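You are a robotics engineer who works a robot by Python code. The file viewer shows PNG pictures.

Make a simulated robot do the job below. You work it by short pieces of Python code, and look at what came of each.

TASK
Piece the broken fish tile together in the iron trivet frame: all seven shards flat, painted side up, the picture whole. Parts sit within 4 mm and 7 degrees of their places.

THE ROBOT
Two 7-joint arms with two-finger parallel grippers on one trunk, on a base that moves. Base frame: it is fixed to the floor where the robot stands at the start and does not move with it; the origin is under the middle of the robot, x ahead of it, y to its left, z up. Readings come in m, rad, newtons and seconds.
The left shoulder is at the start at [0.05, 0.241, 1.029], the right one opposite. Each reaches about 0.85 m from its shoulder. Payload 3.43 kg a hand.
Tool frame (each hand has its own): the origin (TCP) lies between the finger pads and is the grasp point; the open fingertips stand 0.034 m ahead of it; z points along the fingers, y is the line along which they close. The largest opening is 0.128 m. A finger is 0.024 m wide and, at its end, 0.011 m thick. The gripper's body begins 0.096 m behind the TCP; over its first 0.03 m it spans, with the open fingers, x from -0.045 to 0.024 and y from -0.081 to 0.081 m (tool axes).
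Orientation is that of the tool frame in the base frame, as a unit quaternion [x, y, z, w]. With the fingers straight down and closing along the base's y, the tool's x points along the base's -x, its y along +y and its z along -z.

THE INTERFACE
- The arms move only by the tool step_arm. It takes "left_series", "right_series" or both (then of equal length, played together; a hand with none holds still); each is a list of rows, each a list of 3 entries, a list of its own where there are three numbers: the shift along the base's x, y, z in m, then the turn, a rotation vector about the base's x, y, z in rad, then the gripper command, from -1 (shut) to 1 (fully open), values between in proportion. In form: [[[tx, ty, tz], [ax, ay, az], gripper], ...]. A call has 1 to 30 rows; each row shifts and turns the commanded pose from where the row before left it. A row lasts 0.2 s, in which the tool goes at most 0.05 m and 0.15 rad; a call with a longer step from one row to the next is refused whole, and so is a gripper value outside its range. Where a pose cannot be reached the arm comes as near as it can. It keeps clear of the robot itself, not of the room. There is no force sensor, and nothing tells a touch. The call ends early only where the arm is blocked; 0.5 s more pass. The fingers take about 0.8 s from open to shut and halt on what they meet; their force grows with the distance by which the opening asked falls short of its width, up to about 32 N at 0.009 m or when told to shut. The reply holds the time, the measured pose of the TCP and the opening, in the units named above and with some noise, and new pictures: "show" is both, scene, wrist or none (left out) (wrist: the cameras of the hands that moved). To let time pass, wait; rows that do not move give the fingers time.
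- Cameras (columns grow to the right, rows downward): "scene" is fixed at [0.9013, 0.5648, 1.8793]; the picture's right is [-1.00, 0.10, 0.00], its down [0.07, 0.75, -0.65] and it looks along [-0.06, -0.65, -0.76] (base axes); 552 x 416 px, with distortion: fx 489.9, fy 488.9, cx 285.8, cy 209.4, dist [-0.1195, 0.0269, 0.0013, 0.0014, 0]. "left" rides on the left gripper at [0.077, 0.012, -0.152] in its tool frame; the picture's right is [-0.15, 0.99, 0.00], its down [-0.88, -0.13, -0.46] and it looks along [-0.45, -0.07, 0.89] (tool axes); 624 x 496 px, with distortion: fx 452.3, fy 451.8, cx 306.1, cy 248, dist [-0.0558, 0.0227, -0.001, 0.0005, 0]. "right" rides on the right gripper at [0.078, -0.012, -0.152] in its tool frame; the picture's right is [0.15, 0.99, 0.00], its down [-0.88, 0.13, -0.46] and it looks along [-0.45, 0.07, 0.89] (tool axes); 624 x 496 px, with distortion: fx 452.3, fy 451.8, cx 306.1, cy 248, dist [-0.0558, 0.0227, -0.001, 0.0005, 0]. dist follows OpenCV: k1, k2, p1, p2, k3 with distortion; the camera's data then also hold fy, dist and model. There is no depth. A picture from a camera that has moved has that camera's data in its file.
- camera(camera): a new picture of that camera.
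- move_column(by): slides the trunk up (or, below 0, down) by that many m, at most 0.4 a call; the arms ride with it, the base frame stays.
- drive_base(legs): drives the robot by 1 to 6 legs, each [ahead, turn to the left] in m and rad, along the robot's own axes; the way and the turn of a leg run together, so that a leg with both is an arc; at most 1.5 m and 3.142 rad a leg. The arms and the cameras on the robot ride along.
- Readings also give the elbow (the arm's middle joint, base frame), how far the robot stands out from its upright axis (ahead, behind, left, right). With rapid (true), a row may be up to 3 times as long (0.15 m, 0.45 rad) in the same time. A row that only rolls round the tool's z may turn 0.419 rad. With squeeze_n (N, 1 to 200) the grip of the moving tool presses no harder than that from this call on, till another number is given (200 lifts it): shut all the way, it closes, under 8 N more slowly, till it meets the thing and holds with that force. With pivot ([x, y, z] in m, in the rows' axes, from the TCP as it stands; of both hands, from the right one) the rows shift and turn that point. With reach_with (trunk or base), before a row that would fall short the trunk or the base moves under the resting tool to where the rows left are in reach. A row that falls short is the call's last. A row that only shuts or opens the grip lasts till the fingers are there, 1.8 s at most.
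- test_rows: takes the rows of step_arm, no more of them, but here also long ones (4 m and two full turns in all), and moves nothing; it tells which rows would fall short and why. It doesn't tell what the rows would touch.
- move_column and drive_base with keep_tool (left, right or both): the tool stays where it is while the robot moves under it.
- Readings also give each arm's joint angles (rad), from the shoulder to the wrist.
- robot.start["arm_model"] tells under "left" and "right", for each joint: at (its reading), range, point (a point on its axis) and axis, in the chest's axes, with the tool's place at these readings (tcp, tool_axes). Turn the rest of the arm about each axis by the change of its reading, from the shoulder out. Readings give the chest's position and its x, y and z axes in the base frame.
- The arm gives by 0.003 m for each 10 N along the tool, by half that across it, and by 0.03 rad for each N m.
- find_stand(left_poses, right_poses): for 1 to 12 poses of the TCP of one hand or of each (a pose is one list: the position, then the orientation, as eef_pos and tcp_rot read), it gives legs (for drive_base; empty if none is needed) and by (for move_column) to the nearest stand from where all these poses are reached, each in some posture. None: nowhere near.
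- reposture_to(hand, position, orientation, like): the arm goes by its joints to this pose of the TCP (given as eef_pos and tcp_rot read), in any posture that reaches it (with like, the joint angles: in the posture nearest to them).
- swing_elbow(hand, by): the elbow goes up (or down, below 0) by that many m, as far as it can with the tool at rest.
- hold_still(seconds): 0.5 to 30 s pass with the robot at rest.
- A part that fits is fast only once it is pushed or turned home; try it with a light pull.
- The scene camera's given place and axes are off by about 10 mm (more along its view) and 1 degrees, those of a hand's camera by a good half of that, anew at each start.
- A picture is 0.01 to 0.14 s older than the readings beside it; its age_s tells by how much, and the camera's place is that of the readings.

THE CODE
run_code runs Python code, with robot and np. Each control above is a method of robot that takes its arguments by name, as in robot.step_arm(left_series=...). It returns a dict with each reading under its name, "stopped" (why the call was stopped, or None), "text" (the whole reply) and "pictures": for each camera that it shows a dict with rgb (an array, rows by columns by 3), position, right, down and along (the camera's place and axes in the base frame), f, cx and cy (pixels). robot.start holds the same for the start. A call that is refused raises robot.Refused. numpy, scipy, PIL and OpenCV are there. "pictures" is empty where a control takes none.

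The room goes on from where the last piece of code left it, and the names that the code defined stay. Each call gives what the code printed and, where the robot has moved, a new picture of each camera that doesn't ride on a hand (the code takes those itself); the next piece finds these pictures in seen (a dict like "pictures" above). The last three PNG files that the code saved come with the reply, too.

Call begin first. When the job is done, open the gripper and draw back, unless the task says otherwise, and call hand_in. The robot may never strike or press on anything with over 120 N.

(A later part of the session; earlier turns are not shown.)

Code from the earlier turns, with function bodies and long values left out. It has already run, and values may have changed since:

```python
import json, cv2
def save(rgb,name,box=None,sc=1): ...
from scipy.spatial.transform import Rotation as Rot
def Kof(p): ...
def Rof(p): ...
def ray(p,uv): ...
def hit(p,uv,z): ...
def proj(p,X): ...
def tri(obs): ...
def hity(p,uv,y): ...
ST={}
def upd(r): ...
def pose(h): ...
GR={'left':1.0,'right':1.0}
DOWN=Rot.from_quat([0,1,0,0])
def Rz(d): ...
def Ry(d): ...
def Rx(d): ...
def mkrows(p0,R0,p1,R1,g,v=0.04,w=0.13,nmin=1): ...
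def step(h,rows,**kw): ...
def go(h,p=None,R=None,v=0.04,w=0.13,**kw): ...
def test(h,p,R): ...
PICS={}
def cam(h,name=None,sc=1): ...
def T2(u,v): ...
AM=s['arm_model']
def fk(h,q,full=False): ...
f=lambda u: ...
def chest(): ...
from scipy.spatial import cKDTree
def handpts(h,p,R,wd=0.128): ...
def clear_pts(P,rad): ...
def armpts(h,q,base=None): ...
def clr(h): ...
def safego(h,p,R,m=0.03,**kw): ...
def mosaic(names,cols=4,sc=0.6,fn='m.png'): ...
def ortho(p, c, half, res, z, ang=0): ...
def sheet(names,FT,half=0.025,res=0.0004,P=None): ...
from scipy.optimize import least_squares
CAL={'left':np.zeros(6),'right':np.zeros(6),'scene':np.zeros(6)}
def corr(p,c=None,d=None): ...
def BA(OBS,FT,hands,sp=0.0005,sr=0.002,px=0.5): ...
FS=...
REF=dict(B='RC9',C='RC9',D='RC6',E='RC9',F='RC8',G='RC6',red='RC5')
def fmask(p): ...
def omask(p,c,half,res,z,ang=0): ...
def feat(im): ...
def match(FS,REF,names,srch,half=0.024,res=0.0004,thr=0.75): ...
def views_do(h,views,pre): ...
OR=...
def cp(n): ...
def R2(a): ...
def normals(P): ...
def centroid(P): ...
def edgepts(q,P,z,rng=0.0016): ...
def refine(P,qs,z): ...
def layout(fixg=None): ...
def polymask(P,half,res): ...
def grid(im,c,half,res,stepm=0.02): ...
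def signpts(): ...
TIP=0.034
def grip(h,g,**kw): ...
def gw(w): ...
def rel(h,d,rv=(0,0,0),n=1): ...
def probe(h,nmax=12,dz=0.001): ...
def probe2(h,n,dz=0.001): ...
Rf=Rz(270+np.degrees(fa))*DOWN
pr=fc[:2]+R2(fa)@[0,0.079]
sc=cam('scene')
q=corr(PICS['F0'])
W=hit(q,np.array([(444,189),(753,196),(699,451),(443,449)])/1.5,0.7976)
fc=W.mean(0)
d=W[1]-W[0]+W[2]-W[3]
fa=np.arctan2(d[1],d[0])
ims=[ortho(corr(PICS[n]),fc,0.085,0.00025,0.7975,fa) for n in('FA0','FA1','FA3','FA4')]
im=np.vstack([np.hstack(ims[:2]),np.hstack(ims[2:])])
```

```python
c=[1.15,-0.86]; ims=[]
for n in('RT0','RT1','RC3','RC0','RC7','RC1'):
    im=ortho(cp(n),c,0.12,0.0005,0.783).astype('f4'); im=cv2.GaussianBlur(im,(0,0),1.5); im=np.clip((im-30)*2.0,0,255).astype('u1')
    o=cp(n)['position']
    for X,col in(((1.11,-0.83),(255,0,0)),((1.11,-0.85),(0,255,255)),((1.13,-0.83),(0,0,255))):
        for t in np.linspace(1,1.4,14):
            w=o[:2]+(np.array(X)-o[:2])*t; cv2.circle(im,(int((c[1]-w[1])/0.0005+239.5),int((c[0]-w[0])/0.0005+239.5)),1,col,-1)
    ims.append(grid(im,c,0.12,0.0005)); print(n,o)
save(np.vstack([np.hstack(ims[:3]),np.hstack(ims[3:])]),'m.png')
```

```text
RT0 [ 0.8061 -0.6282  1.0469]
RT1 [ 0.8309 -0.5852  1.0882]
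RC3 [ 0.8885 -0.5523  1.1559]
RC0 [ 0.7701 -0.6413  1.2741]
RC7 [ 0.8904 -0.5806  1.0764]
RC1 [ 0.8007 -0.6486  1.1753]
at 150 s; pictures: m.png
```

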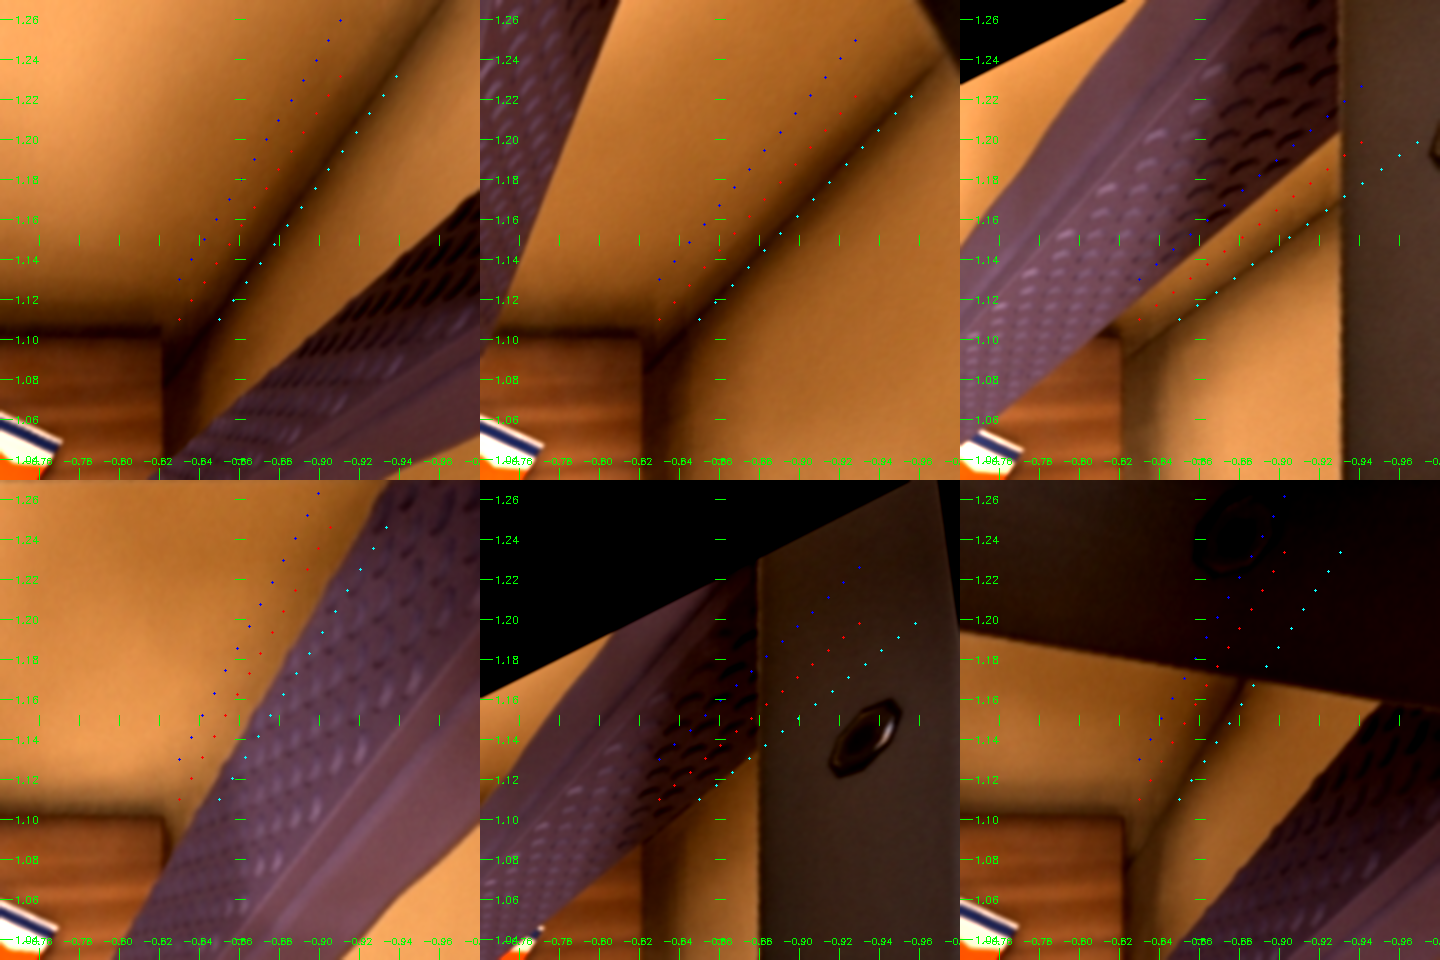

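```python
XW=1.107;YW=-0.838;ZT=0.7797; SG=cKDTree(signpts())
def fkfast(h,q):
    m=AM[h]; R=np.eye(3); t=np.zeros(3); pts=[];axs=[]
    for i in range(7):
        pt=np.array(m['point'][i]); ax=np.array(m['axis'][i]); ax=ax/np.linalg.norm(ax)
        pts.append(R@pt+t); axs.append(R@ax)
        Ri=cv2.Rodrigues(ax*(q[i]-m['at'][i]))[0]; t=R@(pt-Ri@pt)+t; R=R@Ri
    return R@np.array(m['tcp'])+t,R@np.array(m['tool_axes']).T,np.array(pts),np.array(axs)
def ik(h,p,R,base,q0,sw):
    Rb=Rot.from_euler('z',base[3]); pl=Rb.inv().apply(np.array(p)-base[:3]); Rl=(Rb.inv()*R).as_matrix(); q=np.array(q0,float)
    W=pl-Rl[:,2]*0.236; S=np.array(AM[h]['point'][1]); u=W-S; L=np.linalg.norm(u)
    if L>0.606: return None
    u/=L; up=np.array([0,0,1.])-u*u[2]; up/=np.linalg.norm(up); side=np.cross(u,up)*(1 if h=='right' else -1)
    nrm=-np.sin(sw)*side+np.cos(sw)*up
    for it in range(60):
        t,Rt,pts,axs=fkfast(h,q)
        e=np.r_[pl-t,cv2.Rodrigues(Rl@Rt.T)[0].ravel()*0.3,-(pts[3]-S)@nrm]
        if np.linalg.norm(e)<2e-4: return q
        J=np.zeros((7,7)); J[:3]=np.cross(axs,t-pts).T; J[3:6]=axs.T*0.3; J[6,:3]=np.cross(axs[:3],pts[3]-pts[:3])@nrm
        dq=np.linalg.solve(J.T@J+1e-4*np.eye(7),J.T@e); q+=dq*min(1,0.4/np.abs(dq).max())
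    return None
def inlim(h,q,n=6):
    r=np.array(AM[h]['range'])[:n]; return np.min(np.r_[q[:n]-r[:,0],r[:,1]-q[:n]])
def evalpose(h,p,R,base):
    out=[];q=[1.9,0.8,-2.0,1.2,-1.3,1.4,-1.5]
    for sw in(0,20,40,60,80):
        q2=ik(h,p,R,base,q,np.radians(sw))
        if q2 is None: out.append('--');continue
        q=q2; P,rad,*_=armpts(h,q,base); c=clear_pts(P,rad); out.append('%d:%s/%s%s'%(sw,c['sign'],min(c['wy'],c['wx']),'' if inlim(h,q)>0.05 else '!'))
    return out,round((q[6]+np.pi)%(2*np.pi)-np.pi,2)
zt=ZT+TIP+0.002; zf=0.802+TIP
for base in([0.46,-0.19,1.225,np.radians(20)],[0.48,-0.19,1.225,np.radians(10)]):
    print(base)
    for nm,p,yw in(('C',[1.02,-0.73,zt],-90),('D',[.915,-0.76,zt],-90),('F',[.806,-0.718,zt],-90),('G',[.785,-0.608,zt],-90),('mid',[.96,-0.4,.90],-45),('A',[.93,-0.2,zt],-8),('f1',[1.025,-0.035,zf],-8),('f2',[.965,-0.04,zf],-8),('f3',[.965,-0.125,zf],-8)):
        print(' R',nm,evalpose('right',p,Rz(yw)*DOWN,np.array(base)))
        if nm[0] in'Af': print('      L',nm,evalpose('left',p,Rz(yw)*DOWN,np.array(base)))
```

```text
[0.46, -0.19, 1.225, np.float64(0.3490658503988659)]
 R C (['0:0.105/0.037', '20:0.12/0.037', '40:0.13/0.037', '60:0.135/0.037!', '80:0.134/0.037!'], np.float64(-2.12))
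 R D (['0:0.166/0.028!', '20:0.175/0.028', '40:0.179/0.028', '60:0.178/0.028', '80:0.173/0.028'], np.float64(-2.22))
 R F (['0:0.149/0.07', '20:0.15/0.061', '40:0.15/0.06', '60:0.149/0.07', '80:0.147/0.07'], np.float64(-2.06))
 R G (['0:0.042/0.084!', '20:0.042/0.061!', '40:0.042/0.062!', '60:0.042/0.087!', '80:0.042/0.133!'], np.float64(-0.5))
 R mid (['0:0.074/0.097', '20:0.113/0.097', '40:0.126/0.097!', '60:0.127/0.097!', '80:0.127/0.097!'], np.float64(-1.96))
 R A (['0:0.04/0.127', '20:0.072/0.127', '40:0.074/0.127', '60:0.073/0.127!', '80:0.072/0.127!'], np.float64(-2.04))
      L A (['0:-0.001/0.127!', '20:0.01/0.127!', '40:0.019/0.127!', '60:0.023/0.127!', '80:0.024/0.127!'], np.float64(-2.75))
 R f1 (['0:0.044/0.032', '20:0.069/0.032', '40:0.09/0.032', '60:0.103/0.032!', '80:0.106/0.032!'], np.float64(-2.23))
      L f1 (['--', '--', '--', '--', '--'], -1.5)
 R f2 (['0:0.052/0.092', '20:0.091/0.092', '40:0.101/0.092', '60:0.1/0.092!', '80:0.095/0.092!'], np.float64(-2.1))
      L f2 (['0:0.085/0.092', '20:0.09/0.092', '40:0.091/0.092', '60:0.09/0.092!', '80:0.085/0.092!'], np.float64(-3.01))
 R f3 (['0:0.055/0.092', '20:0.101/0.092', '40:0.107/0.092', '60:0.107/0.092!', '80:0.104/0.092!'], np.float64(-2.15))
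      L f3 (['0:0.035/0.092', '20:0.043/0.092!', '40:0.05/0.092!', '60:0.054/0.092!', '80:0.054/0.092!'], np.float64(-2.89))
[0.48, -0.19, 1.225, np.float64(0.17453292519943295)]
 R C (['0:0.113/0.037', '20:0.128/0.037', '40:0.136/0.037', '60:0.138/0.037!', '80:0.136/0.037!'], np.float64(-2.08))
 R D (['0:0.174/0.028', '20:0.182/0.028', '40:0.185/0.028!', '60:0.183/0.028!', '80:0.176/0.028!'], np.float64(-2.16))
 R F (['0:0.15/0.057', '20:0.15/0.04', '40:0.15/0.042', '60:0.15/0.063', '80:0.148/0.07'], np.float64(-1.97))
 R G (['0:0.042/0.058', '20:0.042/0.039!', '40:0.042/0.046!', '60:0.042/0.077!', '80:0.042/0.13!'], np.float64(-0.4))
 R mid (['0:0.075/0.097', '20:0.112/0.097', '40:0.125/0.097!', '60:0.127/0.097!', '80:0.127/0.097!'], np.float64(-1.97))
 R A (['0:0.033/0.127', '20:0.069/0.127', '40:0.072/0.127', '60:0.072/0.127!', '80:0.07/0.127!'], np.float64(-2.12))
      L A (['0:0.021/0.127', '20:0.038/0.127', '40:0.049/0.127', '60:0.052/0.127!', '80:0.051/0.127!'], np.float64(-2.61))
 R f1 (['--', '--', '--', '--', '--'], -1.5)
      L f1 (['0:0.125/0.032', '20:0.131/0.032', '40:0.133/0.032', '60:0.132/0.032!', '80:0.126/0.032!'], np.float64(-3.01))
 R f2 (['0:0.037/0.092', '20:0.073/0.092', '40:0.088/0.092', '60:0.089/0.092!', '80:0.085/0.092!'], np.float64(-2.14))
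      L f2 (['0:0.105/0.092', '20:0.108/0.092', '40:0.11/0.092', '60:0.108/0.092!', '80:0.105/0.092!'], np.float64(-2.9))
 R f3 (['0:0.047/0.092', '20:0.095/0.092', '40:0.102/0.092', '60:0.103/0.092!', '80:0.099/0.092!'], np.float64(-2.18))
      L f3 (['0:0.066/0.092', '20:0.076/0.092', '40:0.083/0.092', '60:0.086/0.092!', '80:0.086/0.092!'], np.float64(-2.77))
at 150 s; pictures: none, as the robot has not moved
```

```python
safego('left',[0.93,0.02,1.02],Rz(270)*DOWN)
safego('left',[0.86,0.05,1.12],Rz(180)*DOWN)
safego('left',[0.78,0.08,1.18],Rz(90)*DOWN)
safego('left',[0.70,0.10,1.18],Rz(45)*DOWN)
grip('right',1)
safego('right',[0.85,-0.60,1.17],Rz(-90)*DOWN); print(clr('right'))
safego('right',[0.80,-0.45,1.19],Rz(-60)*DOWN); print(clr('right'))
safego('right',[0.78,-0.33,1.19],Rz(-45)*DOWN); print(clr('right'))
print(ST['right_elbow'],ST['left_elbow'],ST['stands out'],ST['robot x, y, heading'],ST['chest position'])
```

```text
ERR [ 0.0017 -0.0013  0.0022] 0.28069028706444465 t: 154.4
left_eef_pos: [0.8583, 0.0513, 1.1178]
left_tcp_rot: [1.0, -0.001, 0.001, -0.002]
left_gripper_width: 0.128
left_joint angles: [2.066, 0.654, -1.836, 1.585, -1.187, 1.616, 0.878]
left_elbow: [0.653, 0.2687, 1.3367]
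right_eef_pos: [0.8604, -0.6394, 1.0478]
right_tcp_rot: [0.707, 0.708, 0.0, 
ERR [-0.0018 -0.0025 -0.0007] 0.14026735210106517 t: 162.4
left_eef_pos: [0.7, 0.1014, 1.1811]
left_tcp_rot: [-0.383, 0.924, 0.001, 0.0]
left_gripper_width: 0.128
left_joint angles: [2.093, 1.03, -1.452, 2.094, -1.03, 1.908, -1.187]
left_elbow: [0.5754, 0.35, 1.3082]
right_eef_pos: [0.8518, -0.5975, 1.1707]
right_tcp_rot: [0.707, 0.708, 0.0, -0.001
('arm', {'sign': 0.279, 'wx': 0.206, 'wy': 0.119}, 'hand', {'sign': 0.114, 'wx': 0.174, 'wy': 0.188})
('arm', {'sign': 0.292, 'wx': 0.257, 'wy': 0.133}, 'hand', {'sign': 0.118, 'wx': 0.214, 'wy': 0.309})
('arm', {'sign': 0.278, 'wx': 0.278, 'wy': 0.188}, 'hand', {'sign': 0.107, 'wx': 0.239, 'wy': 0.419})
[0.6333, -0.5804, 1.3475] [0.5749, 0.3518, 1.3063] [0.468, 0.28, 0.559, 0.497] [0.3769, -0.1462, 0.006] [0.3775, -0.1462, 1.2166]
at 165 s; pictures: scene
```

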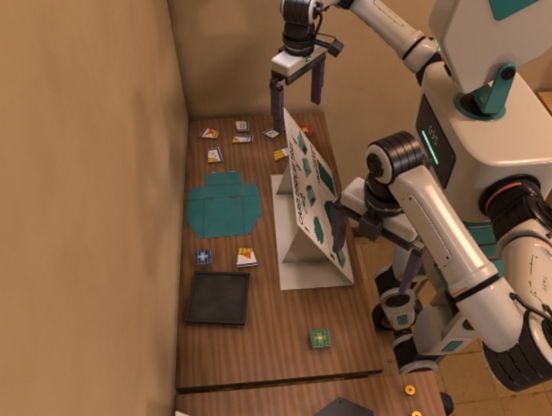

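```python
r=upd(robot.drive_base(legs=[[0,np.radians(45)-0.006],[-0.165,0],[0,np.radians(-25)]])); print(ST['robot x, y, heading'])
x,y,th=ST['robot x, y, heading']; d=np.array([0.455-x,-0.19-y]); a_=np.arctan2(d[1],d[0]); print(np.degrees(a_),np.linalg.norm(d))
r=upd(robot.drive_base(legs=[[0,float(a_-th)],[float(np.linalg.norm(d))-0.03,0]])); print(r['text']); print(clr('right'),clr('left'))
```

```text
[0.2597, -0.2624, 0.344]
20.34033387490591 0.2082879017129896
t: 172.6
left_eef_pos: [0.6445, 0.1411, 1.1801]
left_tcp_rot: [-0.536, 0.844, 0.0, -0.001]
left_gripper_width: 0.128
left_joint angles: [2.093, 1.03, -1.449, 2.093, -1.028, 1.909, -1.187]
left_elbow: [0.4465, 0.3334, 1.3063]
right_eef_pos: [0.8661, -0.2386, 1.1898]
right_tcp_rot: [0.218, 0.976, -0.001, 0.001]
right_gripper_width: 0.128
right_joint angles: [2.14, 0.744, -1.611, 1.792, -1.079, 1.808, -1.246]
right_elbow: [0.8161, -0.525, 1.3464]
trunk travel left (down, up): [-0.388, 0.013]
robot x, y, heading: [0.4217, -0.1984, 0.352]
stands out: [0.467, 0.28, 0.559, 0.498]
chest position: [0.4238, -0.2013, 1.2167]
chest axes: [[0.9381, 0.3462, 0.0004], [-0.3462, 0.9381, 0.0], [-0.0004, -0.0001, 1.0]]
('arm', {'sign': 0.202, 'wx': 0.192, 'wy': 0.245}, 'hand', {'sign': 0.107, 'wx': 0.166, 'wy': 0.507}) ('arm', {'sign': 0.404, 'wx': 0.412, 'wy': 0.82}, 'hand', {'sign': 0.231, 'wx': 0.37, 'wy': 0.882})
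at 173 s; pictures: scene
```

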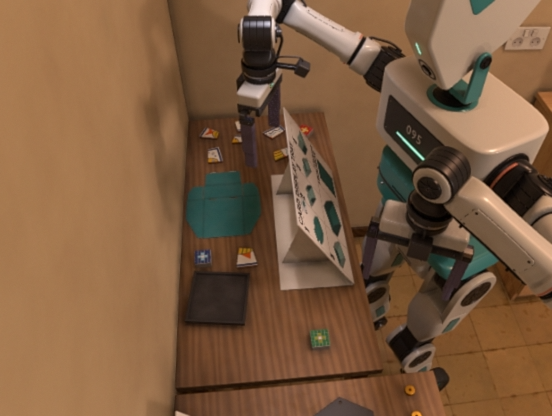

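```python
safego('left',[0.66,0.12,1.16],Rz(160)*DOWN); safego('left',[0.64,0.07,1.12],Rz(262)*Ry(-10)*DOWN)
q=corr(cam('left','gap'))
im=cv2.resize(q['rgb'],None,fx=1.6,fy=1.6)
for x in(0.5,0.55,0.6,0.626):
    for u in proj(q,[[x,y,0.78] for y in np.arange(-0.6,0,0.02)]): cv2.circle(im,tuple((u*1.6).astype(int)),1,(0,255,0),-1)
save(im,'gap.png')
```

```text
at 179 s; pictures: scene, gap.png
```

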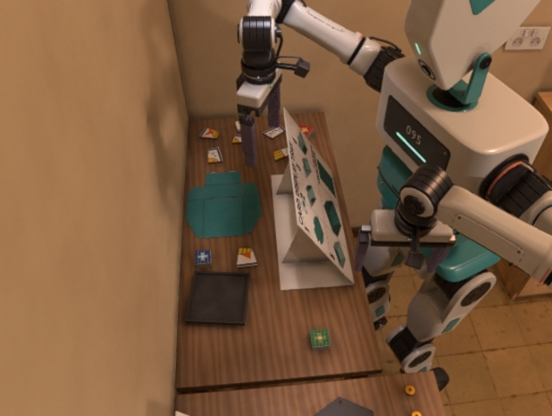

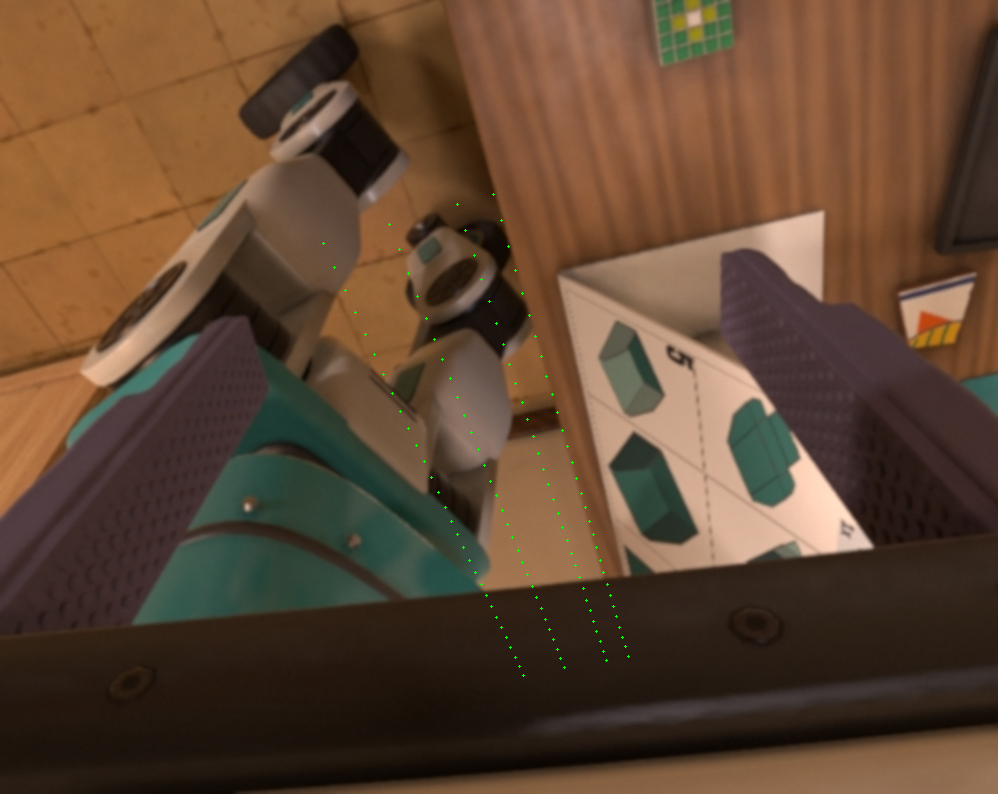

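```python
safego('left',[0.63,0.14,1.15],Rz(262)*DOWN)
r=upd(robot.drive_base(legs=[[0.04,0]])); print(ST['robot x, y, heading'],ST['chest position'])
def swivel(h):
    _,_,_,_,pts=armpts(h,ST[h+'_joint angles']); S,E,W=pts[1],pts[3],pts[5]; u=(W-S)/np.linalg.norm(W-S)
    up=np.array([0,0,1.])-u*u[2]; up/=np.linalg.norm(up); side=np.cross(u,up)*(1 if h=='right' else -1)
    return round(np.degrees(np.arctan2((E-S)@up,(E-S)@side)),1)
def rep(h='right'):
    c=clr(h); print(pose(h)[0],'sw',swivel(h),'arm',list(c[1].values()),'hand',list(c[3].values()),ST[h+'_joint angles'],'cz',ST['chest position'][2])
rep()
safego('right',[0.96,-0.17,1.10],Rz(-45)*DOWN); rep()
safego('right',[0.97,-0.12,1.0],Rz(-45)*DOWN); rep()
cam('right','t',1.5);
```

```text
[0.4605, -0.1904, 0.353] [0.4636, -0.1881, 1.2168]
[ 0.9033 -0.2245  1.1894] sw 6.2 arm [0.184, 0.153, 0.258] hand [0.119, 0.129, 0.521] [2.14, 0.744, -1.611, 1.792, -1.079, 1.808, -1.246] cz 1.2168
[ 0.96   -0.1699  1.099 ] sw 10.7 arm [0.166, 0.096, 0.308] hand [0.095, 0.058, 0.579] [1.957, 0.597, -1.73, 1.625, -1.248, 1.62, -0.988] cz 1.2166
[ 0.9704 -0.1218  1.0013] sw 13.8 arm [0.143, 0.086, 0.357] hand [0.1, 0.047, 0.628] [1.791, 0.449, -1.815, 1.518, -1.363, 1.438, -0.969] cz 1.2161
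at 183 s; pictures: scene, t.png
```

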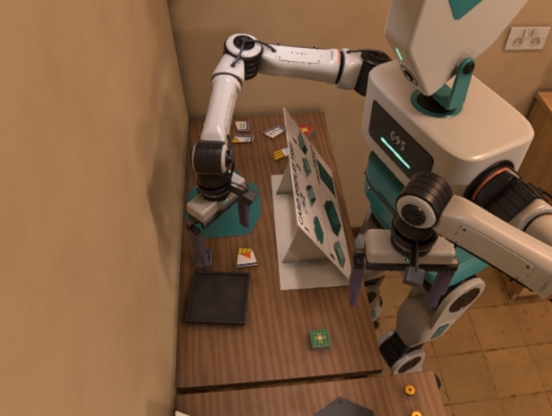

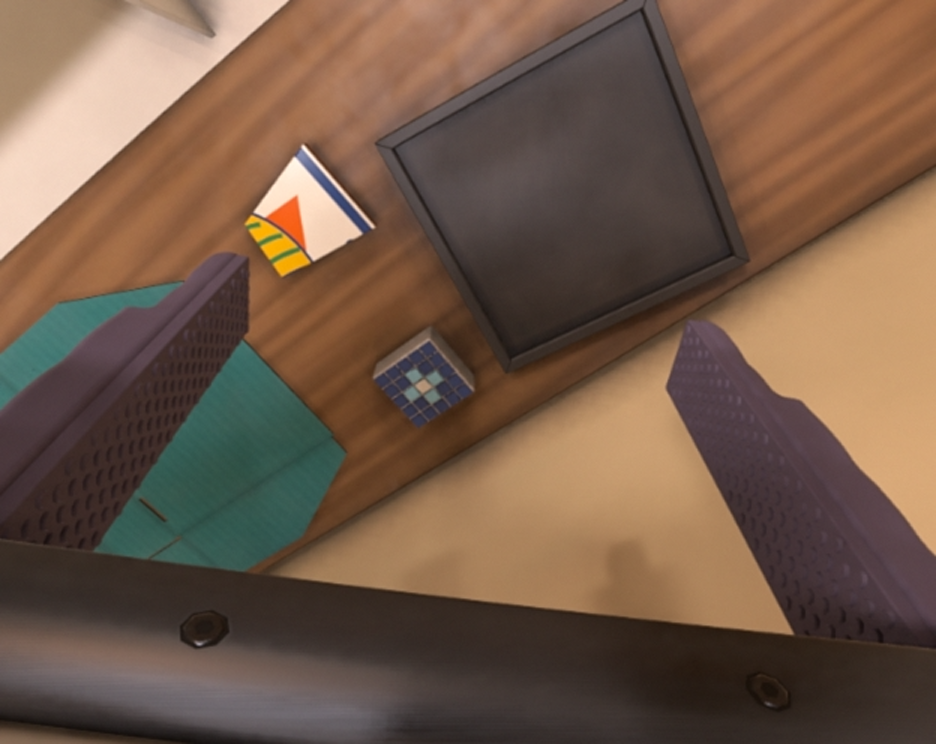

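```python
r=upd(robot.swing_elbow(hand='right',by=0.08)); rep()
CMD={};RESI={}
def sync(h): CMD[h]=list(pose(h)); RESI[h]=[np.zeros(6)]
sync('left');sync('right')
def step(h,rows,**kw):
    r=None
    for i in range(0,len(rows),30):
        ch=rows[i:i+30]; r=upd(robot.step_arm(**{h+'_series':ch},**kw))
        for d,a_,g in ch: CMD[h][0]=CMD[h][0]+d; CMD[h][1]=Rot.from_rotvec(a_)*CMD[h][1]
        p,R=pose(h); e=np.r_[p-CMD[h][0],(R*CMD[h][1].inv()).as_rotvec()]
        if np.abs(e-RESI[h][-1]).max()>1e-9: RESI[h].append(e)
        if r.get('stopped'): print(r['text'][:400]); sync(h); raise Exception('stopped')
    return r
def est(h,n=6):
    e=np.mean(RESI[h][-n:],0); return CMD[h][0]+e[:3],Rot.from_rotvec(e[3:])*CMD[h][1]
def go(h,p=None,R=None,v=0.04,w=0.13,**kw):
    p0,R0=est(h)
    if p is None:p=p0
    if R is None:R=R0
    r=step(h,mkrows(p0,R0,p,R,GR[h],v,w),**kw)
    p1,R1=pose(h); e=np.array(p)-p1; er=np.degrees((R*R1.inv()).magnitude())
    if np.linalg.norm(e)>0.004 or er>1.2: print('ERR',e,er)
    return r
def mv(p,R=None,m=0.015,seg=0.08,v=0.04,am=0.025,h='right'):
    p0,R0=est(h); p=np.array(p,float)
    if R is None:R=R0
    elif np.isscalar(R): R=Rz(R)*DOWN
    dr=(R*R0.inv()).as_rotvec(); worst={}
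    for u in np.linspace(0,1,15)[1:]:
        c=clear_pts(*handpts(h,p0+(p-p0)*u,Rot.from_rotvec(dr*u)*R0,ST[h+'_gripper_width']))
        for k in c: worst[k]=min(worst.get(k,9),c[k])
    if min(worst.values())<m: raise Exception('too near %s'%worst)
    t=test(h,p,R)
    if 'every row' not in t: raise Exception(t)
    n=int(max(1,np.ceil(np.linalg.norm(p-p0)/seg),np.ceil(np.linalg.norm(dr)/1.0)))
    for i in range(1,n+1):
        go(h,p0+(p-p0)*i/n,Rot.from_rotvec(dr*i/n)*R0,v=v)
        c=clr(h)[1]
        if c['sign']<am+0.01 or min(c['wx'],c['wy'])<min(am,m+0.005): rep(h); raise Exception('arm near')
def snap(name=None,h='right',show=0):
    upd(robot.hold_still(seconds=0.5)); p=cam(h); p['est']=est(h)
    if name: PICS[name]=p
    if show: save(p['rgb'],'v_%s.png'%name,sc=show)
    return p
rv=[([0.98,-0.10,0.93],Rz(-8)*DOWN),([0.98,-0.09,0.90],Rz(20)*DOWN),([0.97,-0.11,0.92],Rz(-50)*DOWN),([0.96,-0.10,0.92],Rz(-90)*DOWN),([0.96,-0.13,0.93],Rz(-135)*DOWN),([0.96,-0.13,0.93],Rz(-60)*DOWN),([0.96,-0.16,0.88],Rz(-20)*DOWN)]
for i,(p,R) in enumerate(rv):
    mv(p,R); rep(); snap('RF%d'%i)
print(np.array(RESI['right'])*1000)
mosaic(['RF%d'%i for i in range(7)])
```

```text
[ 0.9702 -0.1219  1.0018] sw 38.9 arm [0.183, 0.087, 0.38] hand [0.099, 0.048, 0.627] [2.077, 0.319, -2.248, 1.524, -1.019, 1.15, -1.084] cz 1.2165
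[ 0.9794 -0.0982  0.9297] sw 32.0 arm [0.15, 0.078, 0.38] hand [0.072, 0.072, 0.653] [1.84, 0.278, -2.157, 1.405, -1.197, 1.133, -1.689] cz 1.2159
[ 0.9796 -0.0888  0.9003] sw 29.5 arm [0.136, 0.074, 0.38] hand [0.076, 0.056, 0.665] [1.742, 0.246, -2.128, 1.332, -1.253, 1.126, -2.18] cz 1.2186
[ 0.9696 -0.1106  0.9199] sw 34.4 arm [0.146, 0.087, 0.381] hand [0.082, 0.047, 0.64] [1.866, 0.298, -2.21, 1.48, -1.197, 1.072, -0.92] cz 1.216
[ 0.9594 -0.0983  0.9193] sw 35.4 arm [0.137, 0.098, 0.381] hand [0.073, 0.067, 0.688] [1.878, 0.264, -2.217, 1.491, -1.185, 1.063, -0.183] cz 1.2154
[ 0.9599 -0.128   0.9298] sw 33.2 arm [0.143, 0.098, 0.377] hand [0.065, 0.07, 0.621] [1.902, 0.367, -2.204, 1.59, -1.237, 1.077, 0.611] cz 1.2168
[ 0.9599 -0.1301  0.9295] sw 25.7 arm [0.144, 0.096, 0.367] hand [0.073, 0.054, 0.628] [1.813, 0.415, -2.08, 1.581, -1.332, 1.169, -0.682] cz 1.218
[ 0.9593 -0.1605  0.8787] sw 25.3 arm [0.119, 0.097, 0.345] hand [0.046, 0.078, 0.586] [1.735, 0.489, -2.121, 1.63, -1.438, 1.093, -1.374] cz 1.2154
[[ 0.      0.      0.      0.      0.      0.    ]
 [-0.6     1.8    -0.3     1.9946 -0.1395  5.559 ]
 [-0.7     2.1     0.15   -0.4669  8.2908 13.5955]
 [-0.9667  1.8    -0.6     4.06    2.4299  1.543 ]
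 [-0.9667  0.825  -0.2875  8.0866 -1.182   6.0462]
 [-1.2467  3.005  -0.9075  3.2928 -3.1548 -1.7124]
 [-0.8467  3.5883 -0.5242  3.1649 -7.5751  0.9801]
 [-0.4172  4.0874 -0.4678  6.4121 -6.0956  9.1846]
 [-0.9573  2.4676 -0.9395  4.996   3.2672  4.9031]
 [-1.6002  2.1289 -1.9211  5.5035  3.6395  6.7835]]
at 201 s; pictures: scene, m.png
```

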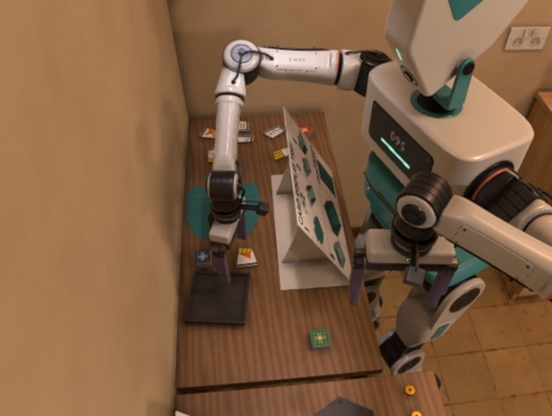

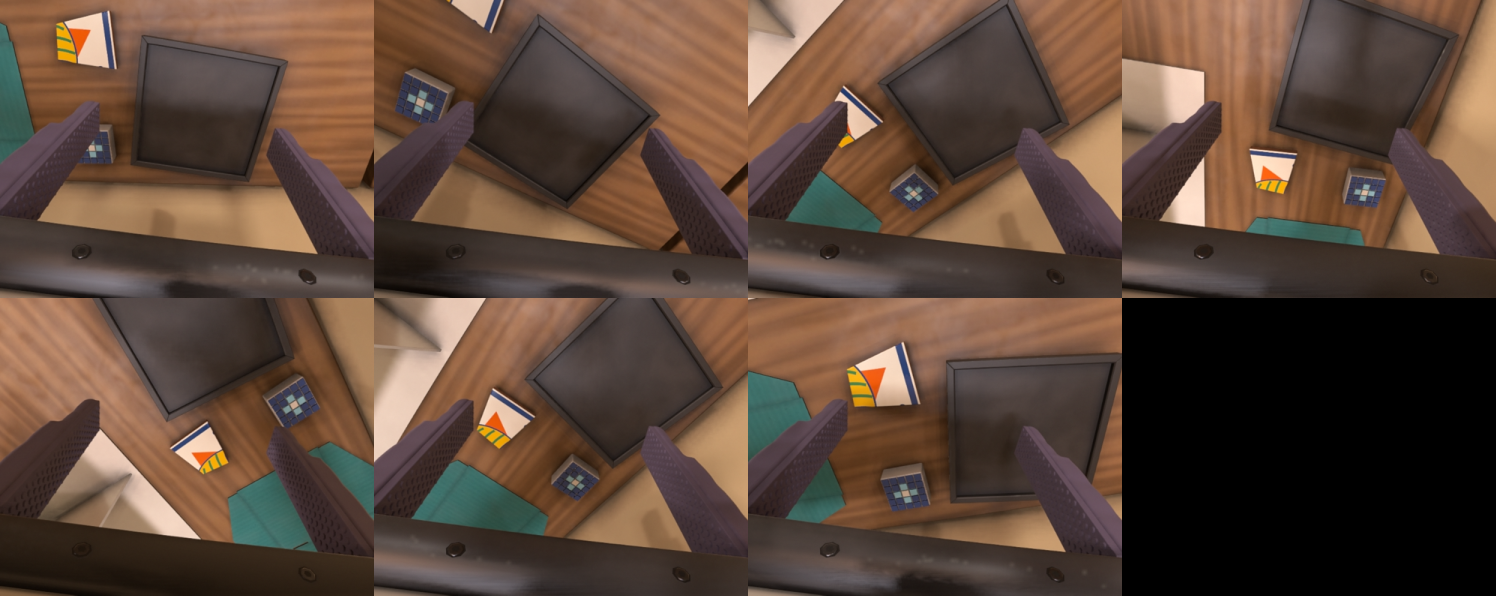

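```python
def est(h,n=3):
    e=np.mean(RESI[h][-n:],0); return CMD[h][0]+e[:3],Rot.from_rotvec(e[3:])*CMD[h][1]
grip('right',-1)
mv([0.99,-0.215,0.86],-8); mv([0.99,-0.215,0.788+TIP],-8,v=0.02)
probe2('right',13); rel('right',[0,0,0.05],n=2)
mv([1.005,-0.08,0.85],-8); snap('t',show=1.3)
```

```text
cmd  [788.9 787.9 786.9 785.9 784.9 783.9 782.9 783.9 784.9 785.9 786.9 787.9]
meas [788.3 787.9 787.9 784.5 784.3 783.1 783.7 784.2 785.1 785.1 786.1 787.5]
at 213 s; pictures: scene, v_t.png
```

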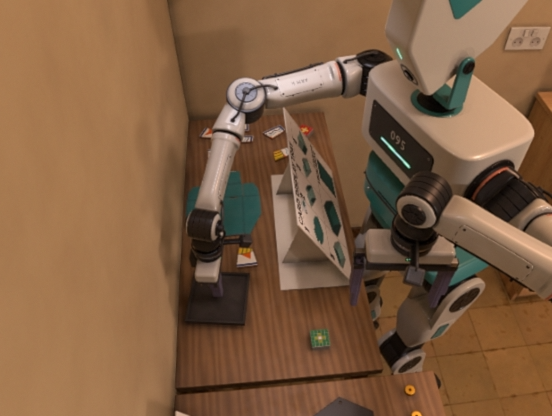

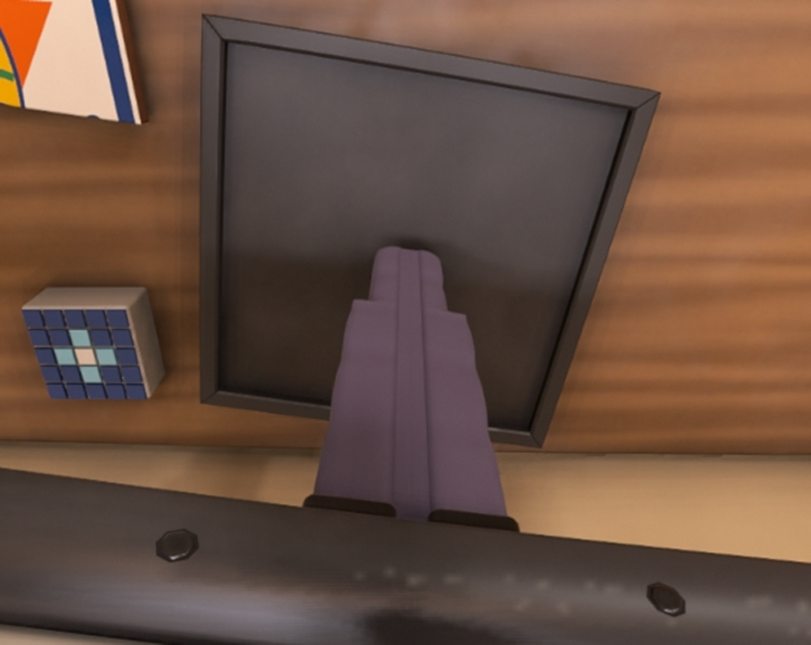

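```python
def probe3(h,n,dz=0.001,up=6):
    log=[pose(h)[0][2]]; cmd=[0]
    for i in range(n):
        rel(h,[0,0,-dz]); log.append(pose(h)[0][2]); cmd.append(cmd[-1]-dz)
        if i>=3 and np.ptp(log[-4:])<0.0005: break
    for j in range(up): rel(h,[0,0,dz]); log.append(pose(h)[0][2]); cmd.append(cmd[-1]+dz)
    cmd=np.array(cmd); log=np.array(log)-TIP; off=np.mean((log-cmd)[[0,1,2,-2,-1]])
    print('cmd ',np.round((cmd+off)*1000,1));print('meas',np.round(log*1000,1))
    RESI[h]=RESI[h][-2:]
mv([1.005,-0.08,0.803+TIP],v=0.02); probe3('right',13); rel('right',[0,0,0.02])
pr=fc[:2]+R2(fa)@[-0.075,-0.02]
mv([*pr,0.825+TIP]); mv([*pr,0.807+TIP],v=0.02); probe3('right',11); rel('right',[0,0,0.025])
mv([0.99,-0.215,0.865],-8); mv([0.99,-0.215,0.787+TIP],-8,v=0.02)
probe3('right',11); rel('right',[0,0,0.06],n=2); rep()
```

```text
cmd  [803.6 802.6 801.6 800.6 799.6 798.6 797.6 796.6 795.6 794.6 793.6 792.6 793.6 794.6 795.6 796.6 797.6 798.6]
meas [803.1 802.4 801.8 801.8 799.5 798.8 797.5 796.5 797.3 797.3 797.3 797.3 797.3 797.3 797.3 796.3 798.  798.8]
cmd  [807.3 806.3 805.3 804.3 803.3 802.3 801.3 800.3 799.3 798.3 797.3 798.3 799.3 800.3 801.3 802.3 803.3]
meas [807.3 805.4 805.3 804.1 803.4 802.7 802.2 800.2 800.2 800.2 800.2 800.2 800.2 800.2 800.8 802.4 804.1]
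cmd  [787.4 786.4 785.4 784.4 783.4 782.4 781.4 780.4 779.4 778.4 777.4 778.4 779.4 780.4 781.4 782.4 783.4]
meas [786.7 786.3 786.3 783.7 782.3 781.6 781.4 780.1 780.1 780.1 780.  780.  780.  780.  779.4 781.3 784.4]
[ 0.9925 -0.2132  0.8762] sw 23.6 arm [0.128, 0.067, 0.301] hand [0.076, 0.059, 0.538] [1.709, 0.634, -2.114, 1.614, -1.475, 1.103, -1.717] cz 1.2202
at 243 s; pictures: scene
```

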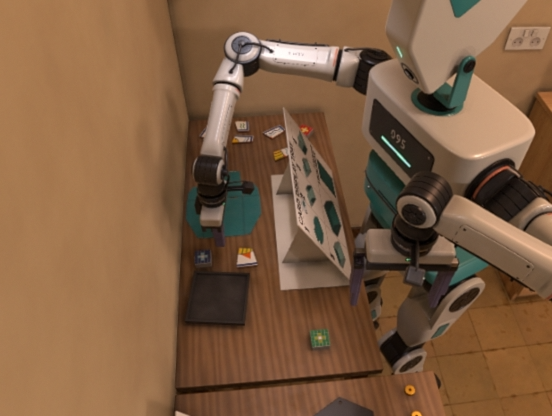

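```python
ZT=0.780; TH=0.007; ZS=ZT+TH; ZF=0.7965; ZR=0.801
def BA2(OBS,FT,h,zfix,sp=0.0005,sr=0.0015,px=0.3):
    vn=sorted({o[0] for o in OBS}); fn=[k for k in FT if any(o[1]==k for o in OBS)]
    grp={n:[o for o in OBS if o[0]==n] for n in vn}
    def un(x): return x[:6],{k:x[6+3*i:9+3*i] for i,k in enumerate(fn)},x[6+3*len(fn):].reshape(-1,6)
    def res(x):
        c,F,D=un(x); out=[]
        for n,d in zip(vn,D):
            out.append((proj(corr(PICS[n],c,d),[F[o[1]] for o in grp[n]])-np.array([o[2] for o in grp[n]])).ravel()/px)
        out.append((D/np.array([sp]*3+[sr]*3)).ravel()); out.append(c/np.array([0.006]*3+[0.012]*3))
        out.append([(F[k][2]-z)/0.0004 for k,z in zfix.items()])
        return np.concatenate(out)
    so=least_squares(res,np.concatenate([CAL[h]]+[FT[k] for k in fn]+[np.zeros(6*len(vn))]),x_scale=0.001)
    c,F,D=un(so.x); print('cost',so.cost,'px',np.sqrt(np.mean(so.fun[:2*len(OBS)]**2))*px,'pose',D.std(0),'\n cal',c,np.sqrt(np.diag(np.linalg.inv(so.jac.T@so.jac)))[:6])
    return c,F,dict(zip(vn,D))
RFn=['RF%d'%i for i in range(7)]
REF.update(A='RF6',blue='RF6')
FR={k:FS[k].copy() for k in list('ABCDEFG')+['red','blue']}
OA=match({k:FR[k] for k in('A','blue')},REF,RFn,0.008,half=0.018)
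Or=[o for o in OR if o[0]!='r']+OA
c,F,D=BA2(Or,FR,'right',{}); print({k:v for k,v in F.items()})
c2,F2,D2=BA2(Or,FR,'right',{k:ZS for k in 'ABCDEFG'}); print({k:v for k,v in F2.items()})
```

```text
cost 25.164204300145947 px 0.08359786804760085 pose [0.0004 0.0003 0.0002 0.0005 0.0005 0.0006] 
 cal [ 0.0011 -0.0011 -0.0031 -0.006  -0.0131 -0.0057] [0.0006 0.0006 0.0008 0.0014 0.0017 0.0024]
{'A': array([ 0.926 , -0.2003,  0.7901]), 'B': array([ 1.015 , -0.6173,  0.7907]), 'C': array([ 1.0288, -0.7298,  0.7915]), 'D': array([ 0.9123, -0.7487,  0.7913]), 'E': array([ 0.915 , -0.6881,  0.7913]), 'F': array([ 0.8028, -0.7083,  0.7915]), 'G': array([ 0.7856, -0.5971,  0.7917]), 'red': array([ 0.7107, -0.6985,  0.8039]), 'blue': array([ 1.0439, -0.2079,  0.8025])}
cost 34.47954308487836 px 0.10287594732035855 pose [0.0004 0.0004 0.0003 0.0006 0.0005 0.0006] 
 cal [ 0.0012 -0.0022 -0.0021 -0.0061 -0.0136 -0.0043] [0.0005 0.0005 0.0007 0.0014 0.0017 0.0024]
{'A': array([ 0.9256, -0.2007,  0.787 ]), 'B': array([ 1.0161, -0.6172,  0.787 ]), 'C': array([ 1.0302, -0.7308,  0.7872]), 'D': array([ 0.9126, -0.7496,  0.7871]), 'E': array([ 0.9155, -0.6885,  0.7871]), 'F': array([ 0.8022, -0.7087,  0.7872]), 'G': array([ 0.785 , -0.5965,  0.7872]), 'red': array([ 0.7093, -0.6987,  0.7995]), 'blue': array([ 1.0443, -0.2085,  0.7995])}
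at 243 s; pictures: none, as the robot has not moved
```

```python
_corr0=corr
def corr(p,c=None,d=None):
    if c is None:c=CAL[p['hand']]
    q=_corr0(p,c[:6],d)
    if len(c)>6: q['f']=p['f']*(1+c[6]);q['fy']=p['fy']*(1+c[6])
    return q
def BA3(OBS,FT,h,zfix,sf=0.02,sp=0.0005,sr=0.0015,px=0.15):
    vn=sorted({o[0] for o in OBS}); fn=[k for k in FT if any(o[1]==k for o in OBS)]
    grp={n:[o for o in OBS if o[0]==n] for n in vn}
    def un(x): return x[:7],{k:x[7+3*i:10+3*i] for i,k in enumerate(fn)},x[7+3*len(fn):].reshape(-1,6)
    def res(x):
        c,F,D=un(x); out=[]
        for n,d in zip(vn,D):
            out.append((proj(corr(PICS[n],c,d),[F[o[1]] for o in grp[n]])-np.array([o[2] for o in grp[n]])).ravel()/px)
        out.append((D/np.array([sp]*3+[sr]*3)).ravel()); out.append(c/np.array([0.006]*3+[0.012]*3+[sf]))
        out.append([(F[k][2]-z)/0.0004 for k,z in zfix.items()])
        return np.concatenate(out)
    so=least_squares(res,np.concatenate([np.r_[CAL[h][:6],0]]+[FT[k] for k in fn]+[np.zeros(6*len(vn))]),x_scale=0.001)
    c,F,D=un(so.x); print('cost',so.cost,'px',np.sqrt(np.mean(so.fun[:2*len(OBS)]**2))*px,'\n cal',c,np.sqrt(np.diag(np.linalg.inv(so.jac.T@so.jac)))[:7],'z',np.array([F[k][2] for k in 'ABCDEFG']))
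    return c,F,dict(zip(vn,D))
r1=BA3(Or,FR,'right',{}); r2=BA3(Or,FR,'right',{k:ZS for k in 'ABCDEFG'}); r3=BA3(Or,FR,'right',{k:ZS for k in 'ABCDEFG'},sf=1e-5)
# camera mount in the tool frame, from all pictures
Ms=[];Ps=[]
for n,p in PICS.items():
    if p['hand']=='right' and n[:2] in('RC','RT','RF'):
        t,R=p['tcp']; Ms.append((R.inv()*Rot.from_matrix(Rof(p))).as_quat()); Ps.append(R.inv().apply(p['position']-t))
MR=Rot.from_quat(Ms).mean(); MP=np.mean(Ps,0); print(MP,np.std(Ps,0),MR.as_matrix().T)
def toolcam(p,c=None):
    q=dict(p); q['position']=MP; q['right'],q['down'],q['along']=MR.as_matrix().T; return corr(q,c)
p=PICS['RF0']; im=cv2.resize(p['rgb'],None,fx=8,fy=8,interpolation=cv2.INTER_CUBIC)
for c_,col in((r1[0],(0,255,0)),(r2[0],(255,255,0)),(r3[0],(0,255,255))):
    q=toolcam(p,c_)
    for u in proj(q,[[x,y,z] for x in(-0.012,0.012) for y in(-0.064,0.064) for z in(0.034,0.024,0.014)]): cv2.circle(im,tuple(((u+.5)*8-.5).round().astype(int)),2,col,-1)
save(np.hstack([im[150*8:280*8,110*8:200*8],im[180*8:310*8,420*8:510*8]]),'m.png')
```

```text
cost 34.975180248685234 px 0.04679853726792258 
 cal [ 0.0012 -0.001  -0.0032 -0.0059 -0.0131 -0.0061  0.0015] [0.0004 0.0005 0.0009 0.0011 0.0014 0.0022 0.0029] z [0.7905 0.7913 0.7918 0.7918 0.7918 0.792  0.7924]
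cost 48.02360645032406 px 0.057479940285375224 
 cal [ 0.0013 -0.0022 -0.0007 -0.0059 -0.0135 -0.0046 -0.0029] [0.0004 0.0004 0.0008 0.001  0.0014 0.0021 0.0026] z [0.787  0.7869 0.7871 0.7871 0.7871 0.7872 0.7874]
cost 48.64124530034473 px 0.054992639309703994 
 cal [ 0.0013 -0.0024 -0.0012 -0.006  -0.0136 -0.0045 -0.    ] [0.0004 0.0004 0.0006 0.001  0.0014 0.0021 0.    ] z [0.787  0.7869 0.7871 0.7871 0.7871 0.7872 0.7874]
[ 0.0772 -0.0117 -0.1525] [0.0007 0.0006 0.0008] [[ 0.146   0.9893 -0.    ]
 [-0.8807  0.13   -0.4555]
 [-0.4506  0.0665  0.8902]]
at 243 s; pictures: m.png
```

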